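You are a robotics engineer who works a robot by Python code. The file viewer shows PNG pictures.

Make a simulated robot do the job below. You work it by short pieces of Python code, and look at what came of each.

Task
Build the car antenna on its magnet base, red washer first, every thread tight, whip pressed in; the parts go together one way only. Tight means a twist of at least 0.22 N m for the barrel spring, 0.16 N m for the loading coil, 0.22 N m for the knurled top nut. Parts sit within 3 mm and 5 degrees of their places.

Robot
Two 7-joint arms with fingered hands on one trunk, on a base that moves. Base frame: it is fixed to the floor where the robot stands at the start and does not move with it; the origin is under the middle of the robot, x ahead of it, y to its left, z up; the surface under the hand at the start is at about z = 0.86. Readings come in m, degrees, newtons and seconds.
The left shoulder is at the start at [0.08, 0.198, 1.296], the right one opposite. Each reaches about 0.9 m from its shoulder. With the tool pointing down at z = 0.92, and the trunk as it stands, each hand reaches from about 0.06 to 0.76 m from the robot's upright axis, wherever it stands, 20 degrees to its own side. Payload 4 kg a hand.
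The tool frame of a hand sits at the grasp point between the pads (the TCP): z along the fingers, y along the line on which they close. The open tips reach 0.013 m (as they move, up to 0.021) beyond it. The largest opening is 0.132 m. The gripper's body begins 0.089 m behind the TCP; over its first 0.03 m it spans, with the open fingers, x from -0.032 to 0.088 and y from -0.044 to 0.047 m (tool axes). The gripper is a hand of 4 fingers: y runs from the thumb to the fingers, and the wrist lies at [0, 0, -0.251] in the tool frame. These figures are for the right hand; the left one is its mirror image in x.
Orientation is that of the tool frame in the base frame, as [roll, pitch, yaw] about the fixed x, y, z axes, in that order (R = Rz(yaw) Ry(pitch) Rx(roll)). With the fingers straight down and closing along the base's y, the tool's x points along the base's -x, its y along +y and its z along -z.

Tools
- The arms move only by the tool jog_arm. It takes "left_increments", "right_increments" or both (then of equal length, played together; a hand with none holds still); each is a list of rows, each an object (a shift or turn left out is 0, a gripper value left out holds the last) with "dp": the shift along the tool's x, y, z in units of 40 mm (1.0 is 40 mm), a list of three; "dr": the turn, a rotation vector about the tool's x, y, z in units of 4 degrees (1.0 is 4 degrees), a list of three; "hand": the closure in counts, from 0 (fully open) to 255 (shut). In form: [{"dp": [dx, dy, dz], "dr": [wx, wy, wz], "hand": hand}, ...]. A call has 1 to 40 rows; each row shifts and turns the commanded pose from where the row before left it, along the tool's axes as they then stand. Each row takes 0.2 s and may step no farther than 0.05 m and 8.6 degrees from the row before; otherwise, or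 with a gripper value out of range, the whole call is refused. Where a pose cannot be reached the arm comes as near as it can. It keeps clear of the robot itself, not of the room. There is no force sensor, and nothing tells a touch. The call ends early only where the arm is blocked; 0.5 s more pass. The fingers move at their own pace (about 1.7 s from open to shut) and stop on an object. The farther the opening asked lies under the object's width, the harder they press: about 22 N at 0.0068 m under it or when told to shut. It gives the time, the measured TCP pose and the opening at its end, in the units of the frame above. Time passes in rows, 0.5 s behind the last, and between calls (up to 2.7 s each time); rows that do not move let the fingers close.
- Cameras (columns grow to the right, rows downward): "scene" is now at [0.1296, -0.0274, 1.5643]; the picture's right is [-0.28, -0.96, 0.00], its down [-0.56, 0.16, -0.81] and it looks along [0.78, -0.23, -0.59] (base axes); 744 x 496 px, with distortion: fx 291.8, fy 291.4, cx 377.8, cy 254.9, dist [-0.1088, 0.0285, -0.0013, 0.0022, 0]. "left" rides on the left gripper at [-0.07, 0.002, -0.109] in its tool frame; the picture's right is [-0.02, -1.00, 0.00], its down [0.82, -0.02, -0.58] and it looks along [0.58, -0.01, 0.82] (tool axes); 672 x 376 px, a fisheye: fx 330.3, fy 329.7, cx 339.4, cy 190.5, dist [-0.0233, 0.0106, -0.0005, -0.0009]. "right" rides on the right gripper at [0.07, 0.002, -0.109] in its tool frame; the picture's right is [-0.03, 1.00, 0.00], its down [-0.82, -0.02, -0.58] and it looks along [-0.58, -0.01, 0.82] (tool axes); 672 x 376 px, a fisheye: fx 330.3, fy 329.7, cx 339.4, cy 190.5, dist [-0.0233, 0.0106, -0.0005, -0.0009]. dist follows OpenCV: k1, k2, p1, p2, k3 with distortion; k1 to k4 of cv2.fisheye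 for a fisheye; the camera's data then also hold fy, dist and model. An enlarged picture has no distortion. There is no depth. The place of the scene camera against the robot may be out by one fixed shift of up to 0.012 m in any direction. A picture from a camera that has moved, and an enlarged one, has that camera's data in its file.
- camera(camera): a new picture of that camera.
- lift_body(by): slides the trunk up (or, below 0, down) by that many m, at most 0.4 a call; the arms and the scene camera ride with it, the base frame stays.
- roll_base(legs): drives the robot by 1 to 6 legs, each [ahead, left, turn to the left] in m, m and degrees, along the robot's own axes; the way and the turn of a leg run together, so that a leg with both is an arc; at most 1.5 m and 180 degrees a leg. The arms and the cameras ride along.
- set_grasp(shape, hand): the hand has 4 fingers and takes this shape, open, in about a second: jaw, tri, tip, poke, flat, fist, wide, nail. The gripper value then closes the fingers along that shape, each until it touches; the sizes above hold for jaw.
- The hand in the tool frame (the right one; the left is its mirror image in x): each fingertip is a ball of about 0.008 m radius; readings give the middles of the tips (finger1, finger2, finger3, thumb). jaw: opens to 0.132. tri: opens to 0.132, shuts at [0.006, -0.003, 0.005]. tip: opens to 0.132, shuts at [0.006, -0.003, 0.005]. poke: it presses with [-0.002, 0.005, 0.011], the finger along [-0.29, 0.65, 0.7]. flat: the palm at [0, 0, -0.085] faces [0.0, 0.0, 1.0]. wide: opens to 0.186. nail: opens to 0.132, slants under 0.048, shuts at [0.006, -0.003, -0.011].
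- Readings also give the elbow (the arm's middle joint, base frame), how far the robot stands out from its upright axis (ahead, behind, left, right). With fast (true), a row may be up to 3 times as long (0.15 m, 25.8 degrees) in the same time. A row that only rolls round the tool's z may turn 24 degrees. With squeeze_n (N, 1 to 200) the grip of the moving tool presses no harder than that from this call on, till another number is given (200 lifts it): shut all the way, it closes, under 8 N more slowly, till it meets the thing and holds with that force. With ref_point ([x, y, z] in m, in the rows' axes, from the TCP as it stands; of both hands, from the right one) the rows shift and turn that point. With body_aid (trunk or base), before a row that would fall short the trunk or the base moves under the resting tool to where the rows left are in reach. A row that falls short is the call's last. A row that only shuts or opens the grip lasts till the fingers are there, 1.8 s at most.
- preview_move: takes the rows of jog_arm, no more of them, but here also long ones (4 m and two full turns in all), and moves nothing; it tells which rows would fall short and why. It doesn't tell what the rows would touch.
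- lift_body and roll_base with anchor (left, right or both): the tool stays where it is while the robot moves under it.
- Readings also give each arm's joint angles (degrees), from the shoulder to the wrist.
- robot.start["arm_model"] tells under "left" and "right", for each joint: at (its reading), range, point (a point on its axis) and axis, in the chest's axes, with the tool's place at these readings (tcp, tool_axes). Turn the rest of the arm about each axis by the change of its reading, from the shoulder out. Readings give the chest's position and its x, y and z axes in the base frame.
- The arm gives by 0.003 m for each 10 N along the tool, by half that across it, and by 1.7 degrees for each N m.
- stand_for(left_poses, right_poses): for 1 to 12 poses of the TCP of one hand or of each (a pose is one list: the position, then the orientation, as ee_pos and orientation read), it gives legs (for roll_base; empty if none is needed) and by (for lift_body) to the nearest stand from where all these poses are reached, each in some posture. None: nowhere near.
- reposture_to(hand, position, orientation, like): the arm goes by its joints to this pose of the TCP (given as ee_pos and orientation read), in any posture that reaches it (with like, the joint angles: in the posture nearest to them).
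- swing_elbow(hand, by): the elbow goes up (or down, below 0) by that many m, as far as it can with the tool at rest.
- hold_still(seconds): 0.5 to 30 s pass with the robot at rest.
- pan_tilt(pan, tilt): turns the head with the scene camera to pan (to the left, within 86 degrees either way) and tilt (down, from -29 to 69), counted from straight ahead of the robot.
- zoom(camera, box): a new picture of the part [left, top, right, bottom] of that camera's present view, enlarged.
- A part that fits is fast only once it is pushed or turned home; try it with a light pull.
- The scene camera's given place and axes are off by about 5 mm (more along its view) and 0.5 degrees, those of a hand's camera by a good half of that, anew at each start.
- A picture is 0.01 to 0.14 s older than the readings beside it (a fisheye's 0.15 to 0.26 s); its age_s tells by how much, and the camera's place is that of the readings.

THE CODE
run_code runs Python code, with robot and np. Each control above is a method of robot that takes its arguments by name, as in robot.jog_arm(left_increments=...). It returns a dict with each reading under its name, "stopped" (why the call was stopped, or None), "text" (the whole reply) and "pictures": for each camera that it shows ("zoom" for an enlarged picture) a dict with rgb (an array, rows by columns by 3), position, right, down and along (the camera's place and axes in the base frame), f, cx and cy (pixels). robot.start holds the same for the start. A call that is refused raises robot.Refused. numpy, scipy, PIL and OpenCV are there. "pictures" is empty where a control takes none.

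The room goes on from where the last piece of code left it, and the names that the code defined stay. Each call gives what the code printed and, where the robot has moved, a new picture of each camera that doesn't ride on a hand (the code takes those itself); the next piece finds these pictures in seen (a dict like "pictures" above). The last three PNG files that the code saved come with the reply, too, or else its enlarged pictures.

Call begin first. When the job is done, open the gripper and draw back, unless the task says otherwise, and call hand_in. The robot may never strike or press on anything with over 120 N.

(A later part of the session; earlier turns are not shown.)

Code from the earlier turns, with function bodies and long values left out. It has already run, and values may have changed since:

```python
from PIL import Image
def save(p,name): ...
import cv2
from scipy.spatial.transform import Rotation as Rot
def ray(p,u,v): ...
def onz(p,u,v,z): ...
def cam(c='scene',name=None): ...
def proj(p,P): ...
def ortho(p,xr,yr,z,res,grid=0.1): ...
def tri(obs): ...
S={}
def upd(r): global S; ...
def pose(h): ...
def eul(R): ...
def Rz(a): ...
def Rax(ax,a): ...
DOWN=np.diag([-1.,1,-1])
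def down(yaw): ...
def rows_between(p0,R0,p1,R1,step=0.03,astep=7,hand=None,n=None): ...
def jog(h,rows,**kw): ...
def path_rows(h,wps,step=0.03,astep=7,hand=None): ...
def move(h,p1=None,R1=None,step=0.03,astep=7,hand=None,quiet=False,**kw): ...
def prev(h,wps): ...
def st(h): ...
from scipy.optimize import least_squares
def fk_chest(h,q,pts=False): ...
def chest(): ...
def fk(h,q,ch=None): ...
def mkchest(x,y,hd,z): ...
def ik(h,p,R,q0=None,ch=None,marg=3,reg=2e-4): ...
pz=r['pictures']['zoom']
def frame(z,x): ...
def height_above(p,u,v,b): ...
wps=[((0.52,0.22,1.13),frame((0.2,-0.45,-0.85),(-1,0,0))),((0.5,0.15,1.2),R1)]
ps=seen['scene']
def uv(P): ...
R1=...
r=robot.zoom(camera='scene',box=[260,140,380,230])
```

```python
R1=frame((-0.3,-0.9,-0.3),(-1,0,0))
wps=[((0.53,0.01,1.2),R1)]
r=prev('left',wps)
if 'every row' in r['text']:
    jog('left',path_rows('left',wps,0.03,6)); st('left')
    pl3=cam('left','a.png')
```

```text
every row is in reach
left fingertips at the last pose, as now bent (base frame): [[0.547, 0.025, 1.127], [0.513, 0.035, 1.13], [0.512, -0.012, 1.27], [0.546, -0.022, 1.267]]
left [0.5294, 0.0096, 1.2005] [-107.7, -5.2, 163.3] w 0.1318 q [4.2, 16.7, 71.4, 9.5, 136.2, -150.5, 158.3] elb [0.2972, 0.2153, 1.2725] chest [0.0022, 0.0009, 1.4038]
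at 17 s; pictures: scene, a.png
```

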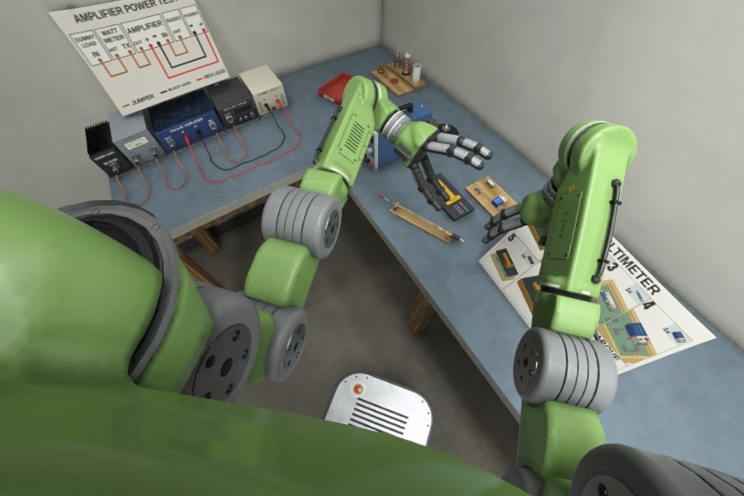

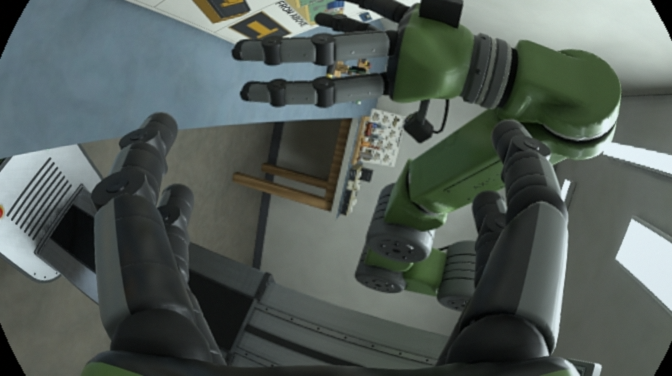

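```python
U=np.array([0.79,-0.612,0]);V=np.array([0.612,0.79,0]);U/=np.linalg.norm(U);V/=np.linalg.norm(V)
def xy(u,v,z=0): return U*u+V*v+np.array([0,0,z])
ps=seen['scene']
for u in (0.05,0.15,0.25,0.35): print(u,proj(ps,[xy(u,0.95,0),xy(u,0.95,0.5)]).round(0).tolist())
for n,px,z in [('washer',(333,128),0.872),('nut',(289,95),0.88),('tan',(303,108),0.875),('spring',(342,78),0.885),('coil',(373,103),0.885),('sleeve',(405,128),0.885),('base',(502,315),0.87)]:
    P=onz(pz,*px,z);print(n,P.round(3),uv(P))
for n,px,b in [('spring',(344,27),onz(pz,342,78,0.885)),('coil',(379,33),onz(pz,373,103,0.885)),('sleeve',(411,73),onz(pz,405,128,0.885)),('stud',(510,282),onz(pz,502,315,0.87))]:
    print(n,height_above(pz,*px,b).round(3))
# column front check from left cam
for px in [(75,180),(37,255),(258,290),(232,355)]:
    o,d=ray(pl3,*px); print(px,(o+d*(-0.10-o[0])/d[0]).round(3))
```

```text
0.05 [[301.0, 274.0], [276.0, 230.0]]
0.15 [[315.0, 266.0], [295.0, 221.0]]
0.25 [[329.0, 259.0], [314.0, 211.0]]
0.35 [[343.0, 251.0], [332.0, 202.0]]
washer [1.343 0.397 0.872] [0.818 1.136]
nut [1.381 0.473 0.88 ] [0.801 1.219]
tan [1.367 0.448 0.875] [0.806 1.191]
spring [1.435 0.415 0.885] [0.879 1.206]
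coil [1.393 0.358 0.885] [0.882 1.136]
sleeve [1.354 0.302 0.885] [0.885 1.067]
base [1.068 0.098 0.87 ] [0.783 0.731]
spring [1.435 0.416 0.949]
coil [1.394 0.358 0.971]
sleeve [1.354 0.302 0.953]
stud [1.068 0.098 0.914]
(75, 180) [-0.1   -0.16   0.133]
(37, 255) [-0.1    0.148  0.208]
(258, 290) [-0.1   -0.098  0.975]
(232, 355) [-0.1    0.071  0.984]
at 17 s; pictures: none, as the robot has not moved
```

```python
Rn=Rax((0,1,0),-15)@down(0)
print(Rn[:,2])
wps=[((0.55,0.2,1.17),frame((0.1,-0.4,-0.85),(-1,0,0))),((0.54,0.26,1.15),Rn@Rz(20))]
r=prev('left',wps)
r2=prev('right',[((0.54,-0.17,1.15),Rn)])
if 'every row' in r['text'] and 'every row' in r2['text']:
    jog('left',path_rows('left',wps,0.03,6)); st('left')
    move('right',(0.54,-0.17,1.15),Rn)
    def drive_to(u,v,hd,**kw):
        x,y,h=S['robot x, y, heading']; d=Rz(-h)@(xy(u,v)-np.array([x,y,0]))
        legs=[[float(d[0]),float(d[1]),0]]
        if hd is not None and abs(hd-h)>0.3: legs.append([0,0,float(hd-h)])
        r=upd(robot.roll_base(legs=legs,**kw)); x,y,h=S['robot x, y, heading']; print('robot',x,y,h,uv((x,y))); return r
    drive_to(0.02,0.58,-37.8); st('left'); st('right')
    upd(robot.pan_tilt(pan=10,tilt=60))
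```

```text
[ 0.25881905  0.         -0.96592583]
every row is in reach
left fingertips at the last pose, as now bent (base frame): [[0.583, 0.325, 1.156], [0.55, 0.337, 1.147], [0.502, 0.198, 1.134], [0.534, 0.186, 1.143]]
every row is in reach
right fingertips at the last pose, as now bent (base frame): [[0.524, -0.096, 1.141], [0.559, -0.096, 1.15], [0.559, -0.244, 1.151], [0.524, -0.244, 1.141]]
left [0.5413, 0.2624, 1.1479] [174.6, 14.1, 159.3] w 0.1318 q [9.2, -10.7, 83.7, 56.3, 66.1, -152.0, 125.7] elb [0.2158, 0.2206, 1.2268] chest [0.003, 0.0006, 1.4055]
right [0.5393, -0.168, 1.1506] [-179.8, 15.0, -179.9] w 0.1318 q [-4.3, -11.9, 84.9, 56.9, 113.6, 153.7, 28.5] elb [0.2154, -0.1868, 1.2259] chest [0.0034, 0.0011, 1.405]
robot 0.3761 0.4397 -37.7 [0.028 0.578]
left [0.9622, 0.3112, 1.1489] [174.6, 14.1, 121.8] w 0.1318 q [9.1, -10.5, 84.1, 55.8, 66.2, -152.3, 126.1] elb [0.6823, 0.479, 1.2263] chest [0.3759, 0.435, 1.4055]
right [0.6981, -0.0266, 1.1504] [-179.8, 14.9, 142.4] w 0.1318 q [-4.2, -12.0, 85.0, 57.0, 113.6, 153.8, 28.3] elb [0.4299, 0.1582, 1.2269] chest [0.3759, 0.435, 1.4055]
at 28 s; pictures: scene
```

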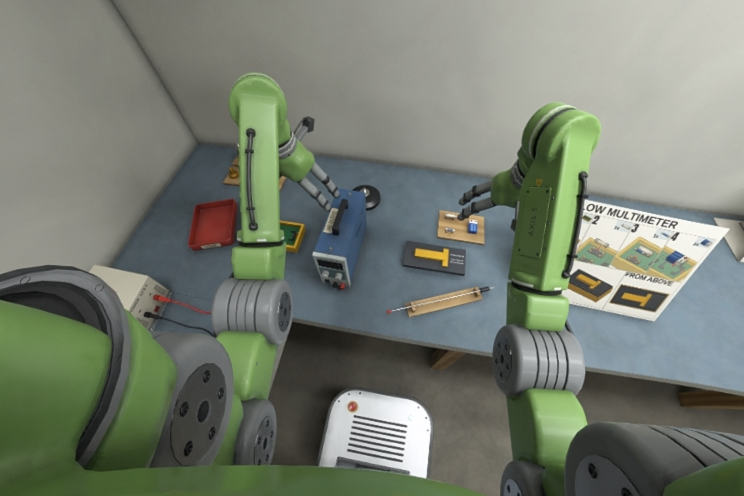

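```python
ps2=seen['scene']
r=robot.zoom(camera='scene',box=[370,200,520,340]); pz2=r['pictures']['zoom']; save(pz2,'a.png')
for px in [(295,322),(400,340),(490,355),(600,371),(700,387),(275,380),(287,340),(199,143),(340,157),(480,174)]:
    print(px,uv(onz(ps2,*px,0.86)))
r=robot.zoom(camera='scene',box=[230,270,380,420]); pz3=r['pictures']['zoom']; save(pz3,'b.png')
```

```text
(295, 322) [0.323 0.853]
(400, 340) [0.326 0.563]
(490, 355) [0.324 0.324]
(600, 371) [0.323 0.027]
(700, 387) [ 0.32  -0.238]
(275, 380) [0.167 0.859]
(287, 340) [0.271 0.859]
(199, 143) [0.978 1.505]
(340, 157) [0.976 0.884]
(480, 174) [0.98  0.351]
at 28 s; pictures: a.png, b.png
```

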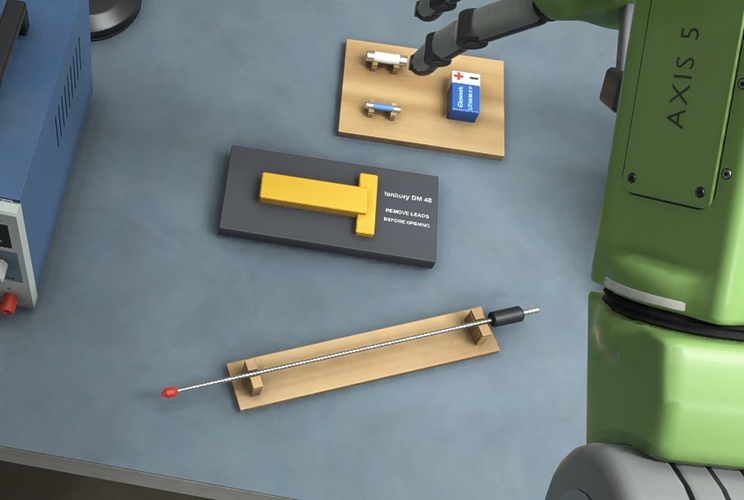

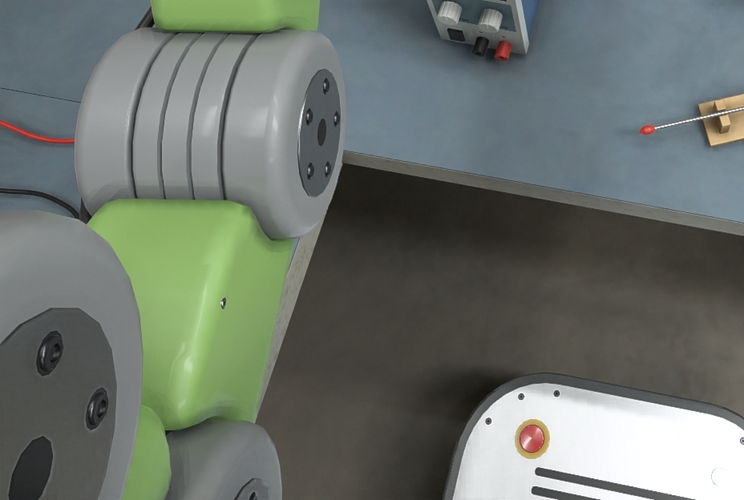

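```python
print(tri([(pz,(270,438)),(pz2,(33,308))]))
print(tri([(pz,(254,421)),(pz2,(6,305))]))
# bench frame: W = bench->base rotation
W=np.stack([U,V,np.array([0,0,1.])],1); HD=np.degrees(np.arctan2(U[1],U[0]));print(HD)
def conv(p):
    q=dict(p)
    for k in('position','right','down','along'): q[k]=W.T@np.array(p[k],float)
    return q
def pose(h):
    return W.T@np.array(S[h+'_ee_pos'],float), W.T@Rot.from_euler('xyz',S[h+'_orientation'],degrees=True).as_matrix()
def chest():
    return W.T@np.array(S['chest position']),W.T@np.array(S['chest axes']).T
def cam(c='scene',name=None):
    r=robot.camera(camera=c); p=conv(r['pictures'][c])
    if name: save(p,name)
    return p
def zoom(c,box,name=None):
    r=robot.zoom(camera=c,box=[int(round(b)) for b in box]); p=conv(r['pictures']['zoom'])
    if name: save(p,name)
    return p
def yawof(R):
    D=R@DOWN.T; return np.degrees(np.arctan2(D[1,0]-D[0,1],D[0,0]+D[1,1]))
def st(h):
    p,R=pose(h)
    print(h,p.round(4),'z',R[:,2].round(3),'yaw %.1f'%yawof(R),'w',S[h+'_width'],'q',S[h+'_joint angles'],'elb',(W.T@np.array(S[h+'_elbow'])).round(3),'chest',chest()[0].round(3),'t',S['time_s'])
st('left');st('right')
# reach survey
for cu,cv,cz in [(0.33,0.65,1.40),(0.33,0.65,1.32),(0.36,0.66,1.36)]:
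    ch=mkchest(cu,cv,0,cz);print('stand',cu,cv,cz)
    for n,P in dict(washer=(0.818,1.136,0.875),nut=(0.80,1.219,0.885),spring=(0.879,1.206,0.93),springup=(0.879,1.206,1.1),base=(0.783,0.731,0.93),base2=(0.783,0.731,1.08),base3=(0.783,0.731,1.16)).items():
        q,e1,e2=ik('left',np.array(P),down(-60),ch=ch); pp,RR,PP=fk('left',q,ch)
        print('  ',n,q.round(0),round(e1,3),round(e2,1),'elbows',PP[2].round(2),PP[3].round(2))
```

```text
(array([0.80955043, 0.29519231, 0.85066372]), [0.004, 0.004])
(array([0.81673242, 0.31572324, 0.86267221]), [0.0033, 0.0033])
-37.764354760204775
left [0.5702 0.8364 1.148 ] z [ 0.26   0.002 -0.966] yaw -19.8 w 0.1318 q [9.1, -10.5, 84.0, 55.8, 66.3, -152.2, 126.1] elb [0.246 0.797 1.226] chest [0.031 0.575 1.407] t 28.0
right [0.568  0.4072 1.1501] z [ 0.259 -0.003 -0.966] yaw 0.1 w 0.1318 q [-4.3, -12.0, 85.0, 56.9, 113.6, 153.8, 28.4] elb [0.243 0.388 1.227] chest [0.031 0.575 1.407] t 28.0
stand 0.33 0.65 1.4
   washer [  35.   16.   33.   42.   36. -111.   31.] 0.0 0.0 elbows [0.44 0.87 1.24] [0.57 0.96 1.16]
   nut [  43.   29.   24.   35.   34. -107.   21.] 0.0 0.0 elbows [0.47 0.9  1.25] [0.58 1.01 1.18]
   spring [  37.   49.   11.   26.   33. -104.   25.] 0.0 0.0 elbows [0.51 0.92 1.29] [0.64 1.02 1.24]
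   springup [  37.   47.   28.   36.   57. -144.   49.] 0.0 0.0 elbows [0.51 0.92 1.29] [0.64 1.03 1.28]
   base [ -17.  -17.   58.   63.   49. -133.   96.] 0.0 0.0 elbows [0.36 0.86 1.24] [0.49 0.82 1.14]
   base2 [ -17.  -23.   92.   48.   72. -161.  119.] 0.002 0.4 elbows [0.35 0.87 1.25] [0.51 0.82 1.22]
   base3 [ -17.  -25.   92.   61.   72. -161.  119.] 0.033 11.0 elbows [0.34 0.87 1.25] [0.5  0.82 1.22]
stand 0.33 0.65 1.32
   washer [  35.   13.   41.   49.   47. -131.   42.] 0.0 0.0 elbows [0.44 0.87 1.16] [0.57 0.96 1.09]
   nut [  43.   25.   34.   42.   45. -126.   31.] 0.0 0.0 elbows [0.46 0.9  1.17] [0.58 1.01 1.11]
   spring [  37.   44.   23.   32.   43. -123.   36.] 0.0 0.0 elbows [0.5  0.92 1.2 ] [0.63 1.02 1.17]
   springup [  37.   53.   35.   28.   68. -157.   61.] 0.0 0.0 elbows [0.51 0.93 1.22] [0.65 1.03 1.25]
   base [ -17.  -19.   71.   62.   64. -152.  111.] 0.0 0.0 elbows [0.36 0.86 1.16] [0.5  0.82 1.09]
   base2 [ -17.  -25.   92.   61.   72. -161.  119.] 0.033 11.0 elbows [0.34 0.87 1.17] [0.5  0.82 1.14]
   base3 [ -17.  -24.   92.   71.   72. -161.  119.] 0.057 21.7 elbows [0.34 0.87 1.17] [0.5  0.82 1.14]
stand 0.36 0.66 1.36
   washer [  36.    6.   42.   52.   44. -125.   37.] 0.0 0.0 elbows [0.45 0.87 1.19] [0.57 0.95 1.11]
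   nut [  45.   17.   36.   45.   42. -122.   27.] 0.0 0.0 elbows [0.47 0.89 1.2 ] [0.58 1.   1.13]
   spring [  38.   33.   29.   37.   42. -122.   34.] 0.0 0.0 elbows [0.51 0.91 1.22] [0.64 1.02 1.17]
   springup [  38.   38.   45.   34.   71. -160.   62.] 0.0 0.0 elbows [0.52 0.92 1.23] [0.65 1.03 1.24]
   base [ -20.  -24.   66.   69.   57. -144.  107.] 0.0 0.0 elbows [0.37 0.88 1.21] [0.5  0.83 1.11]
   base2 [ -20.  -33.   92.   66.   72. -161.  122.] 0.021 7.6 elbows [0.35 0.89 1.22] [0.5  0.83 1.16]
   base3 [ -20.  -35.   92.   79.   72. -161.  122.] 0.045 18.6 elbows [0.35 0.89 1.22] [0.5  0.84 1.16]
at 28 s; pictures: none, as the robot has not moved
```

```python
pp,RR=pose('right'); move('right',pp+np.array([-0.06,-0.02,-0.02]),Rax((0,1,0),-8)@down(0))
pp,RR=pose('left'); move('left',pp+np.array([-0.04,0.05,-0.01]),Rax((0,1,0),-10)@down(-30))
drive_to(0.31,0.65,HD); st('left'); st('right')
upd(robot.pan_tilt(pan=25,tilt=55))
print(S['stands out'])
```

```text
right [0.5044 0.3859 1.1294] z [ 0.137  0.    -0.991] yaw 0.1 w 0.1318 q [-1.2, -27.8, 96.4, 57.3, 106.5, 163.0, 17.7] elb [0.198 0.38  1.227] chest [0.031 0.575 1.407] t 29.2
left [0.5301 0.8873 1.1402] z [ 0.174 -0.005 -0.985] yaw -30.1 w 0.1318 q [17.1, -15.2, 90.3, 51.6, 74.2, -160.0, 115.4] elb [0.229 0.81  1.235] chest [0.029 0.576 1.405] t 30.2
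robot 0.6443 0.3213 -38.3 [0.312 0.648]
left [0.8175 0.9548 1.1389] z [ 0.17  -0.006 -0.985] yaw -30.4 w 0.1318 q [17.0, -15.1, 90.3, 51.4, 74.1, -160.1, 115.6] elb [0.514 0.878 1.235] chest [0.316 0.647 1.405] t 33.0
right [0.7868 0.4539 1.1262] z [ 0.137 -0.001 -0.991] yaw -0.3 w 0.1318 q [-1.3, -27.7, 96.1, 57.4, 106.6, 162.9, 17.8] elb [0.481 0.447 1.228] chest [0.316 0.647 1.405] t 33.0
[0.568, 0.275, 0.397, 0.275]
at 34 s; pictures: scene
```

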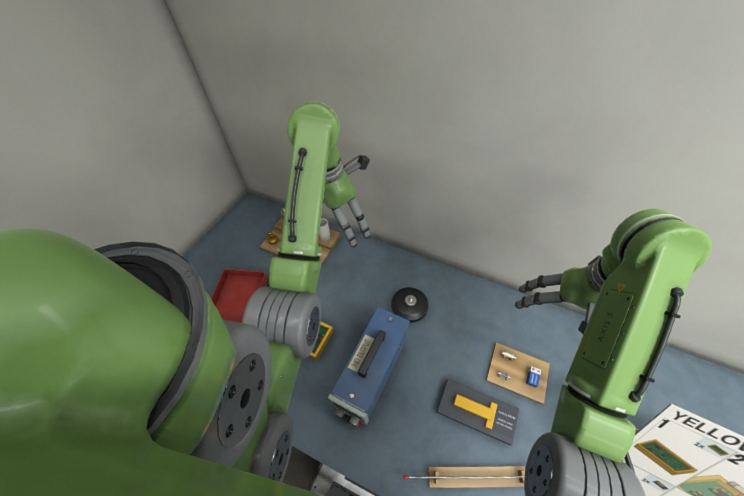

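```python
r=prev('left',[((0.77,1.10,1.07),down(-135))])
move('left',(0.77,1.10,1.07),down(-135))
A1=cam('left','a.png')
```

```text
every row is in reach
left fingertips at the last pose, as now bent (base frame): [[1.273, 0.321, 1.065], [1.309, 0.326, 1.065], [1.29, 0.473, 1.065], [1.254, 0.468, 1.065]]
left [0.7695 1.0994 1.0686] z [-0.    -0.005 -1.   ] yaw -135.1 w 0.1318 q [34.9, -3.8, 72.7, 43.7, 60.1, -147.6, -19.6] elb [0.524 0.932 1.238] chest [0.313 0.647 1.434] t 37.7
at 38 s; pictures: scene, a.png
```

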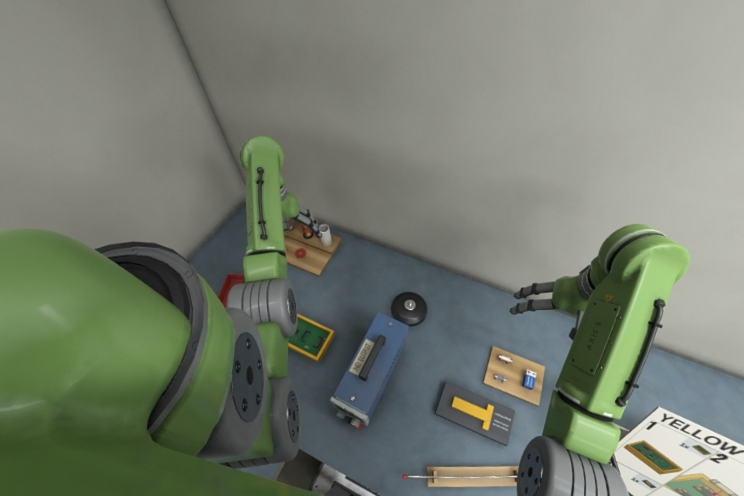

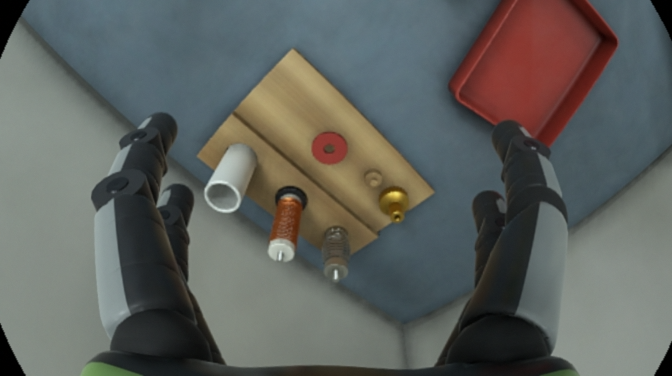

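```python
Z1a=zoom('left',[295,115,435,235],'a.png'); Z1b=zoom('left',[190,135,370,295],'b.png'); print(Z1a['rgb'].shape,Z1b['rgb'].shape)
st('right')
```

```text
(672, 672, 3) (672, 672, 3)
right [0.7861 0.4534 1.1278] z [ 0.137 -0.001 -0.991] yaw -0.4 w 0.1318 q [-1.3, -26.7, 87.5, 64.1, 109.7, 159.5, 21.0] elb [0.479 0.447 1.233] chest [0.313 0.647 1.434] t 37.7
at 38 s; pictures: a.png, b.png
```

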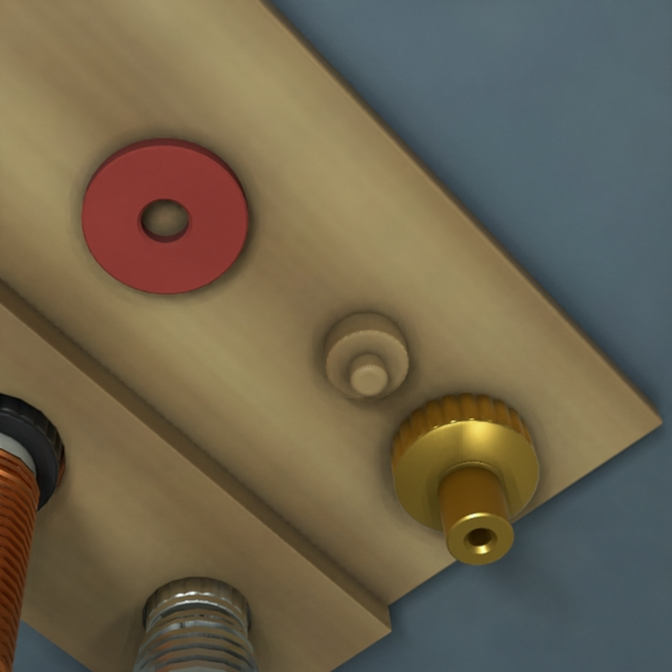

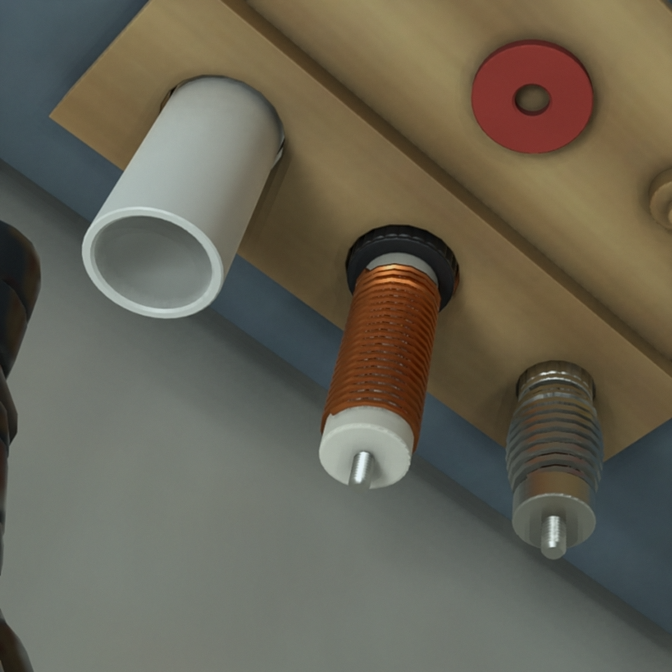

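```python
def zoomat(c,full,P,half=60,name=None):
    u,v=proj(full,P)[0]
    H,Wd=full['rgb'].shape[:2]
    u=np.clip(u,half,Wd-half);v=np.clip(v,half,H-half)
    z=zoom(c,[u-half,v-half,u+half,v+half],name)
    if c!='scene': z['tool']=pose(c)
    return z
def sheet(ims,name,cols=3,size=None):
    ims=[np.ascontiguousarray(i['rgb'] if isinstance(i,dict) else i).astype('uint8') for i in ims]
    if size: ims=[cv2.resize(i,(int(i.shape[1]*size/i.shape[0]),size),interpolation=cv2.INTER_AREA) for i in ims]
    h=max(i.shape[0] for i in ims);w=max(i.shape[1] for i in ims);rows=-(-len(ims)//cols)
    o=np.zeros((rows*h,min(cols,len(ims))*w,3),'uint8')
    for k,i in enumerate(ims): o[k//cols*h:k//cols*h+i.shape[0],k%cols*w:k%cols*w+i.shape[1]]=i
    Image.fromarray(o).save(name)
Z1a['tool']=Z1b['tool']=pose('left')
views=[dict(full=A1,a=Z1a,b=Z1b)]
for P,yw in [((0.78,1.15,1.04),-180),((0.79,1.20,1.05),-235),((0.82,1.11,1.06),-85),((0.83,1.13,1.06),-30)]:
    r=prev('left',[(P,down(yw))])
    if 'every row' not in r['text']: continue
    move('left',P,down(yw),astep=8); upd(robot.hold_still(seconds=0.5))
    f=cam('left')
    views.append(dict(full=f,a=zoomat('left',f,(0.81,1.175,0.875),75),b=zoomat('left',f,(0.882,1.135,0.94),105)))
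sheet([v['full'] for v in views[1:]],'a.png',2)
sheet([v['a'] for v in views[1:]],'b.png',2)
sheet([v['b'] for v in views[1:]],'c.png',2)
```

```text
every row is in reach
left fingertips at the last pose, as now bent (base frame): [[1.262, 0.383, 1.036], [1.29, 0.361, 1.037], [1.381, 0.478, 1.037], [1.352, 0.5, 1.037]]
left [0.7797 1.1502 1.0417] z [ 0.003  0.    -1.   ] yaw -179.8 w 0.1318 q [39.0, 10.7, 50.3, 51.1, 58.6, -145.9, -69.8] elb [0.543 0.965 1.214] chest [0.314 0.646 1.428] t 39.5
every row is in reach
left fingertips at the last pose, as now bent (base frame): [[1.286, 0.485, 1.046], [1.285, 0.45, 1.045], [1.432, 0.442, 1.046], [1.434, 0.478, 1.046]]
left [0.7903 1.1975 1.0501] z [-0.006  0.002 -1.   ] yaw 125.1 w 0.1318 q [42.1, 26.1, 32.9, 54.0, 60.6, -148.8, -125.8] elb [0.569 0.998 1.216] chest [0.313 0.647 1.423] t 42.5
every row is in reach
left fingertips at the last pose, as now bent (base frame): [[1.381, 0.321, 1.056], [1.4, 0.351, 1.056], [1.276, 0.432, 1.056], [1.257, 0.401, 1.056]]
left [0.8191 1.1114 1.0602] z [-0.     0.002 -1.   ] yaw -85.2 w 0.1318 q [32.6, 9.3, 70.0, 27.6, 50.8, -135.8, 23.4] elb [0.562 0.951 1.258] chest [0.313 0.646 1.42 ] t 47.2
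every row is in reach
left fingertips at the last pose, as now bent (base frame): [[1.424, 0.396, 1.055], [1.41, 0.429, 1.055], [1.273, 0.373, 1.055], [1.287, 0.339, 1.055]]
left [0.83   1.1304 1.0617] z [ 0.007  0.002 -1.   ] yaw -29.7 w 0.1318 q [33.9, 15.3, 71.8, 15.3, 45.7, -127.7, 72.3] elb [0.569 0.961 1.284] chest [0.315 0.647 1.418] t 49.5
at 50 s; pictures: scene, a.png, b.png, c.png
```

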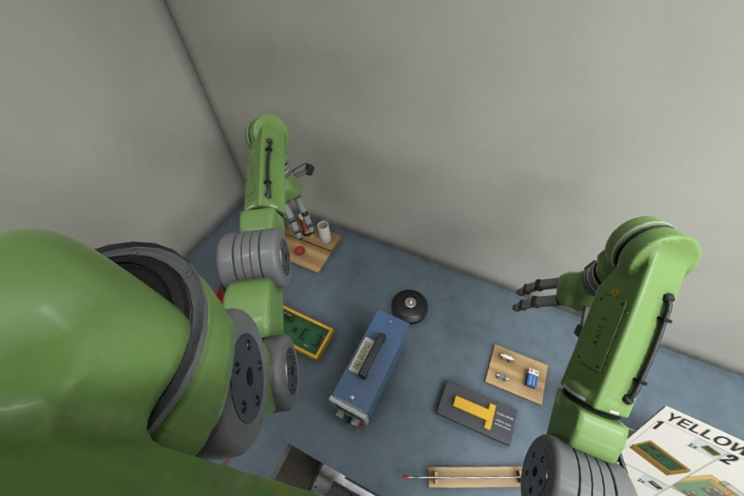

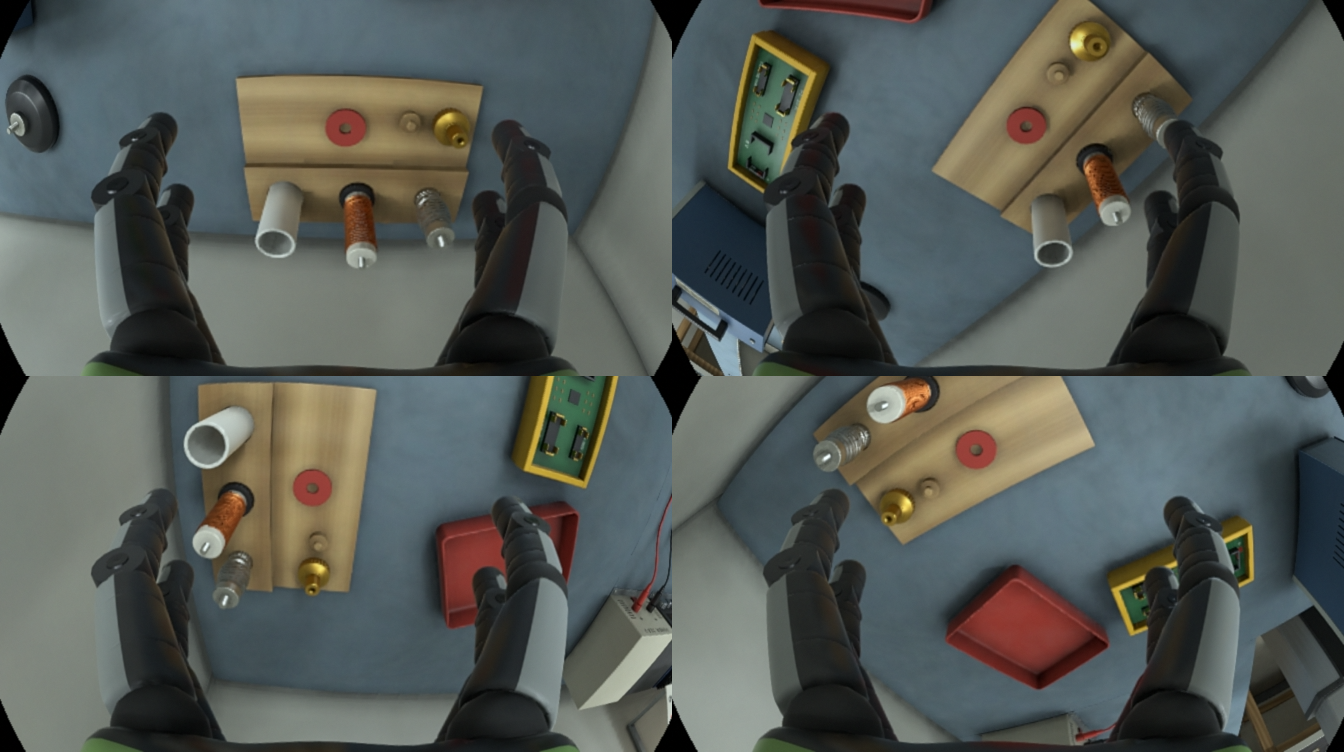

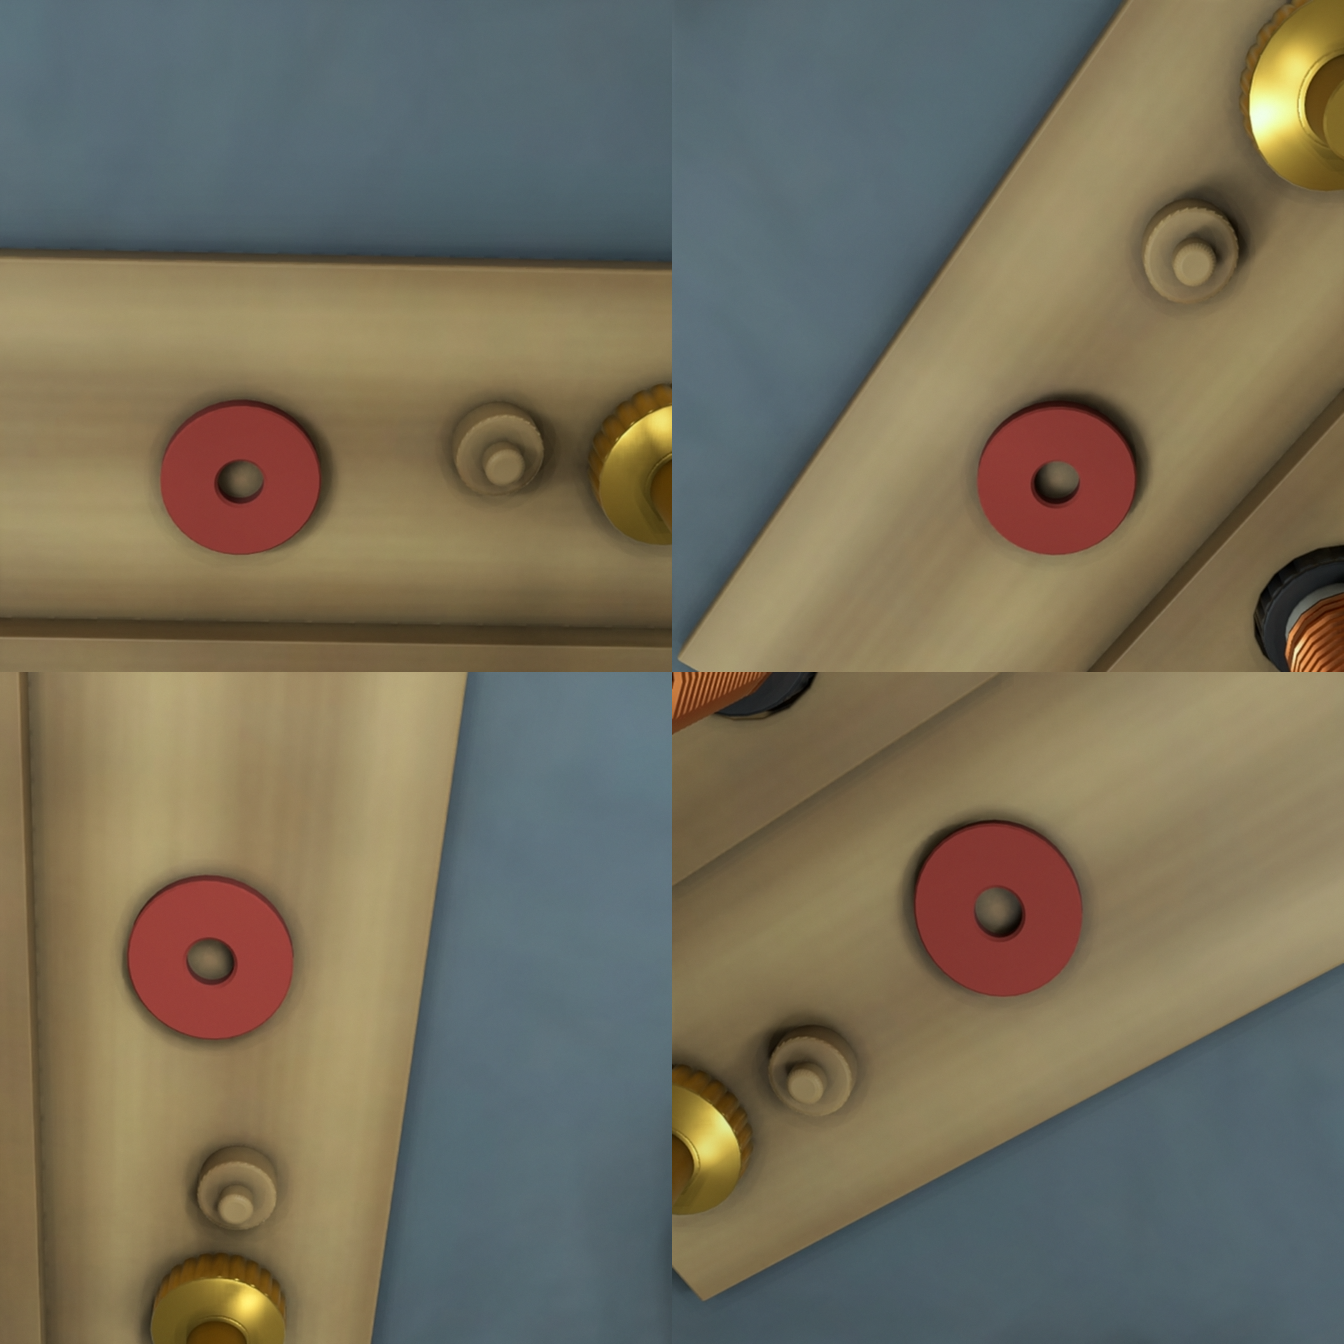

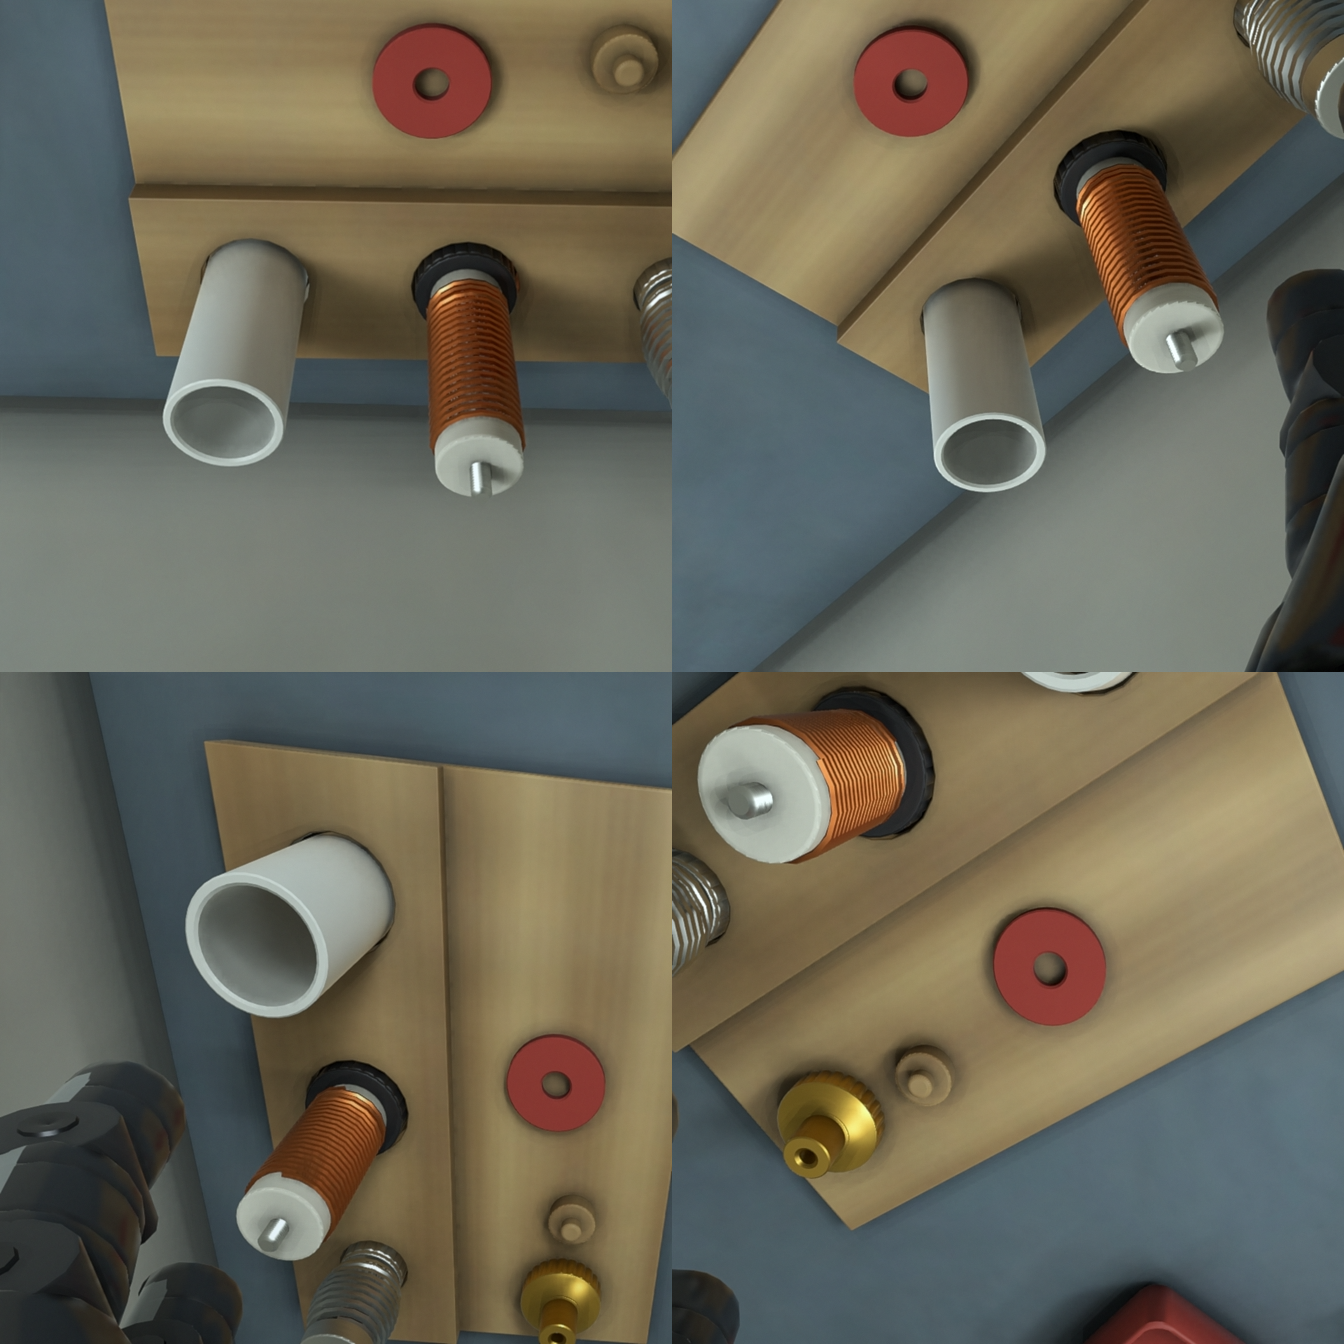

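```python
views[0]['a']['tool']=views[0]['b']['tool']=Z1a['tool']
OBS=[(0,'a',dict(washer=(165,220),peg=(369,379),nut=(480,539),FL=(661,423))),
(0,'b',dict(washer=(532,99),sleeve=(153,262),coil=(365,454),BR=(50,118))),
(1,'a',dict(washer=(240,481),peg=(504,464))),
(1,'b',dict(washer=(432,84),peg=(629,72),sleeve=(224,422),coil=(479,466),SR=(130,198),BR=(156,355))),
(2,'a',dict(washer=(384,482),peg=(521,264))),
(2,'b',dict(washer=(239,85),sleeve=(317,452),coil=(504,337),SR=(166,342))),
(3,'a',dict(washer=(211,288),peg=(234,537))),
(3,'b',dict(sleeve=(256,273),coil=(281,550),washer=(556,412),peg=(571,560),BR=(205,69),SR=(440,95),nut=(557,667))),
(4,'a',dict(washer=(327,238),peg=(132,412),FL=(32,628))),
(4,'b',dict(washer=(377,295),peg=(246,412),nut=(134,485),FL=(180,557),coil=(85,123)))]
def corr(p,x):
    # x: shift (camera axes, m), rotvec (camera axes, rad)
    q=dict(p);C=np.stack([p['right'],p['down'],p['along']],1)
    q['position']=p['position']+C@x[:3]; C2=C@Rot.from_rotvec(x[3:6]).as_matrix()
    q['right'],q['down'],q['along']=C2.T
    return q
names=['washer','peg','nut','FL','sleeve','coil','BR','SR']
X0={}
for n in names:
    X0[n],e=tri([(views[i][k],d[n]) for i,k,d in OBS if n in d]);print(n,X0[n].round(4),e)
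def res(x):
    r=[]
    for i,k,d in OBS:
        p=corr(views[i][k],x[:6]); 
        p=dict(p); p['position']=p['position']+x[6+3*len(names)+3*i:9+3*len(names)+3*i]
        for n,px in d.items():
            j=names.index(n); r+=list((proj(p,x[6+3*j:9+3*j])[0]-px)/1.5)
    return np.r_[r,x[:3]/0.003,x[3:6]/0.005,x[6+3*len(names):]/0.0004]
s=least_squares(res,np.r_[np.zeros(6),np.concatenate([X0[n] for n in names]),np.zeros(15)],x_scale=0.001)
print('cal',s.x[:3].round(4),np.degrees(s.x[3:6]).round(2),'rms',np.sqrt(np.mean(s.fun**2)))
cov=np.linalg.inv(s.jac.T@s.jac);print(np.sqrt(np.diag(cov))[:12].round(4))
for j,n in enumerate(names): print(n,s.x[6+3*j:9+3*j].round(4))
print(s.x[-15:].reshape(5,3).round(4))
for v in views:
    p=v['a'];tp,tR=p['tool'];print((tR.T@(p['position']-tp)).round(4),(tR.T@p['along']).round(4),(tR.T@p['right']).round(4))
```

```text
washer [0.8382 1.1604 0.8742] [0.0018, 0.0019, 0.0023, 0.0021, 0.0019, 0.0017, 0.0013, 0.0013, 0.0032, 0.0035]
peg [0.8284 1.2191 0.8848] [0.0021, 0.003, 0.0026, 0.0024, 0.0013, 0.001, 0.0029, 0.0032]
nut [0.8313 1.259  0.9073] [0.0021, 0.0004, 0.0022]
FL [0.79   1.2866 0.8732] [0.0024, 0.0013, 0.0011]
sleeve [0.913  1.0998 0.9486] [0.0017, 0.0008, 0.0011, 0.0025]
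coil [0.9125 1.1748 0.9645] [0.0026, 0.0018, 0.0012, 0.0005, 0.004]
BR [0.946  1.0613 0.8824] [0.002, 0.0009, 0.0026]
SR [0.8777 1.0622 0.8821] [0.0014, 0.0007, 0.0014]
cal [ 0.0038 -0.0015 -0.0012] [ 0.23 -0.2  -0.15] rms 0.7340958929773032
[0.0008 0.0021 0.0026 0.0032 0.003  0.004  0.0005 0.0003 0.005  0.0005
 0.0009 0.0049]
washer [0.8383 1.1615 0.8657]
peg [0.8279 1.2215 0.8764]
nut [0.8301 1.2617 0.8998]
FL [0.7879 1.2892 0.8647]
sleeve [0.9154 1.1006 0.9421]
coil [0.9143 1.1769 0.9585]
BR [0.9501 1.0606 0.8726]
SR [0.8799 1.0606 0.8728]
[[-0.      0.0007  0.0001]
 [ 0.0001  0.0003  0.    ]
 [-0.0006 -0.0001 -0.0004]
 [ 0.0009 -0.0003  0.0004]
 [-0.0004 -0.0006 -0.0001]]
[-0.0706  0.0007 -0.1105] [ 0.5766 -0.0156  0.8168] [-0.0249 -0.9996 -0.0014]
[-0.0688  0.002  -0.1086] [ 0.5781 -0.0164  0.8158] [-0.026  -0.9996 -0.0018]
[-0.0698  0.0015 -0.1094] [ 0.578  -0.0163  0.8158] [-0.0266 -0.9997 -0.0012]
[-0.0685  0.0015 -0.1066] [ 0.5769 -0.014   0.8166] [-2.450e-02 -9.997e-01  2.000e-04]
[-0.0695  0.0033 -0.11  ] [ 0.5781 -0.0142  0.8158] [-0.0232 -0.9998 -0.001 ]
at 50 s; pictures: none, as the robot has not moved
```

```python
def redmask(im):
    im=im.astype(int);return ((im[...,0]>1.9*im[...,1])&(im[...,0]>1.9*im[...,2])&(im[...,0]>50)&(im[...,1]<1.35*im[...,2]+6)).astype('uint8')
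def redcent(p):
    m=redmask(p['rgb']);cs,_=cv2.findContours(m,cv2.RETR_EXTERNAL,cv2.CHAIN_APPROX_NONE);c=max(cs,key=cv2.contourArea);M=cv2.moments(c);return M['m10']/M['m00'],M['m01']/M['m00']
move('left',(0.82,1.15,1.04),down(-120),astep=8)
log=[];cum=np.zeros(3)
for d in [(0,0,0),(0.004,0,0),(-0.004,0,0),(0,0.004,0),(0,-0.004,0),(0,0,0),(0.001,0,0),(0.001,0,0),(-0.002,0,0),(0,0,0)]:
    upd(robot.jog_arm(left_increments=[{'dp':(np.array(d)/0.04).tolist()},{}]))
    cum+=d
    f=cam('left');z=zoomat('left',f,(0.838,1.1615,0.866),56)
    tp,tR=pose('left')
    u,v=redcent(z)
    Cc=np.stack([z['right'],z['down'],z['along']],1)
    if not log: T0=(tp,tR);z0=z
    zz=dict(z); 
    for k in('position','right','down','along'): zz[k]=z0[k]
    Pw=onz(zz,u,v,0.866)
    if not log: Pw0=Pw
    log.append(1)
    print('cmd',(cum*1e3).round(1),'tcp',(T0[1].T@(tp-T0[0])*1e3).round(1),'cam',(T0[1].T@(z['position']-z0['position'])*1e3).round(1),'img',(T0[1].T@(Pw0-Pw)*1e3).round(1)[:2],'rot',np.degrees(Rot.from_matrix(T0[1].T@tR).as_rotvec()).round(2),'washer',(onz(z,u,v,0.866)*1e3).round(1)[:2],chest()[0].round(4))
```

```text
left [0.82   1.1492 1.0411] z [-0.007  0.002 -1.   ] yaw -120.4 w 0.1318 q [35.9, 17.7, 57.1, 31.3, 49.9, -134.8, -15.8] elb [0.571 0.971 1.246] chest [0.314 0.646 1.413] t 52.8
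cmd [0. 0. 0.] tcp [0. 0. 0.] cam [0. 0. 0.] img [0. 0.] rot [0. 0. 0.] washer [ 840.1 1162.7] [0.3137 0.6459 1.4133]
cmd [4. 0. 0.] tcp [5.9 1.2 0.8] cam [4.3 1.4 1.6] img [3.6 0.3] rot [ 0.  -0.1  0. ] washer [ 840.8 1161.5] [0.3138 0.6461 1.4133]
cmd [0. 0. 0.] tcp [ 1.4  1.2 -1.4] cam [0.6 1.  1. ] img [ 2.6 -0.1] rot [-0.1  0.   0. ] washer [ 840.2 1159.7] [0.3134 0.6458 1.4133]
cmd [0. 4. 0.] tcp [ 0.7  4.6 -0.2] cam [-0.3  2.6  0.5] img [0.7 0.8] rot [0. 0. 0.] washer [ 840.8 1160.6] [0.3137 0.6459 1.4133]
cmd [0. 0. 0.] tcp [ 0.1  1.  -0. ] cam [-0.6  1.   0.3] img [-0.6  2.7] rot [ 0.  -0.1  0. ] washer [ 839.1 1163.2] [0.3137 0.646  1.4133]
cmd [0. 0. 0.] tcp [ 0.1  1.2 -0.1] cam [-0.7  1.4  0.2] img [-0.7  0.7] rot [0. 0. 0.] washer [ 841.  1162.2] [0.3137 0.6459 1.4133]
cmd [1. 0. 0.] tcp [ 1.5  0.4 -0.6] cam [1.1 1.4 0.6] img [-0.3  0.8] rot [ 0.  -0.1  0. ] washer [ 841.  1163.1] [0.3136 0.646  1.4133]
cmd [2. 0. 0.] tcp [1.4 0.7 0.6] cam [1.3 1.1 1.5] img [0.8 0.8] rot [ 0.  -0.1  0. ] washer [ 840.5 1162.4] [0.3136 0.646  1.4133]
cmd [0. 0. 0.] tcp [-0.9  0.6  1.4] cam [-1.8  1.   1.3] img [0.6 0.8] rot [0. 0. 0.] washer [ 838.8 1160.1] [0.3136 0.646  1.4133]
cmd [0. 0. 0.] tcp [-0.7  0.7  1.4] cam [-1.5  1.1  1.3] img [-1.2  1.2] rot [ 0.  -0.1  0. ] washer [ 839.5 1162. ] [0.3137 0.646  1.4133]
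at 58 s; pictures: scene, 109_zoom.png, 112_zoom.png, 115_zoom.png
```

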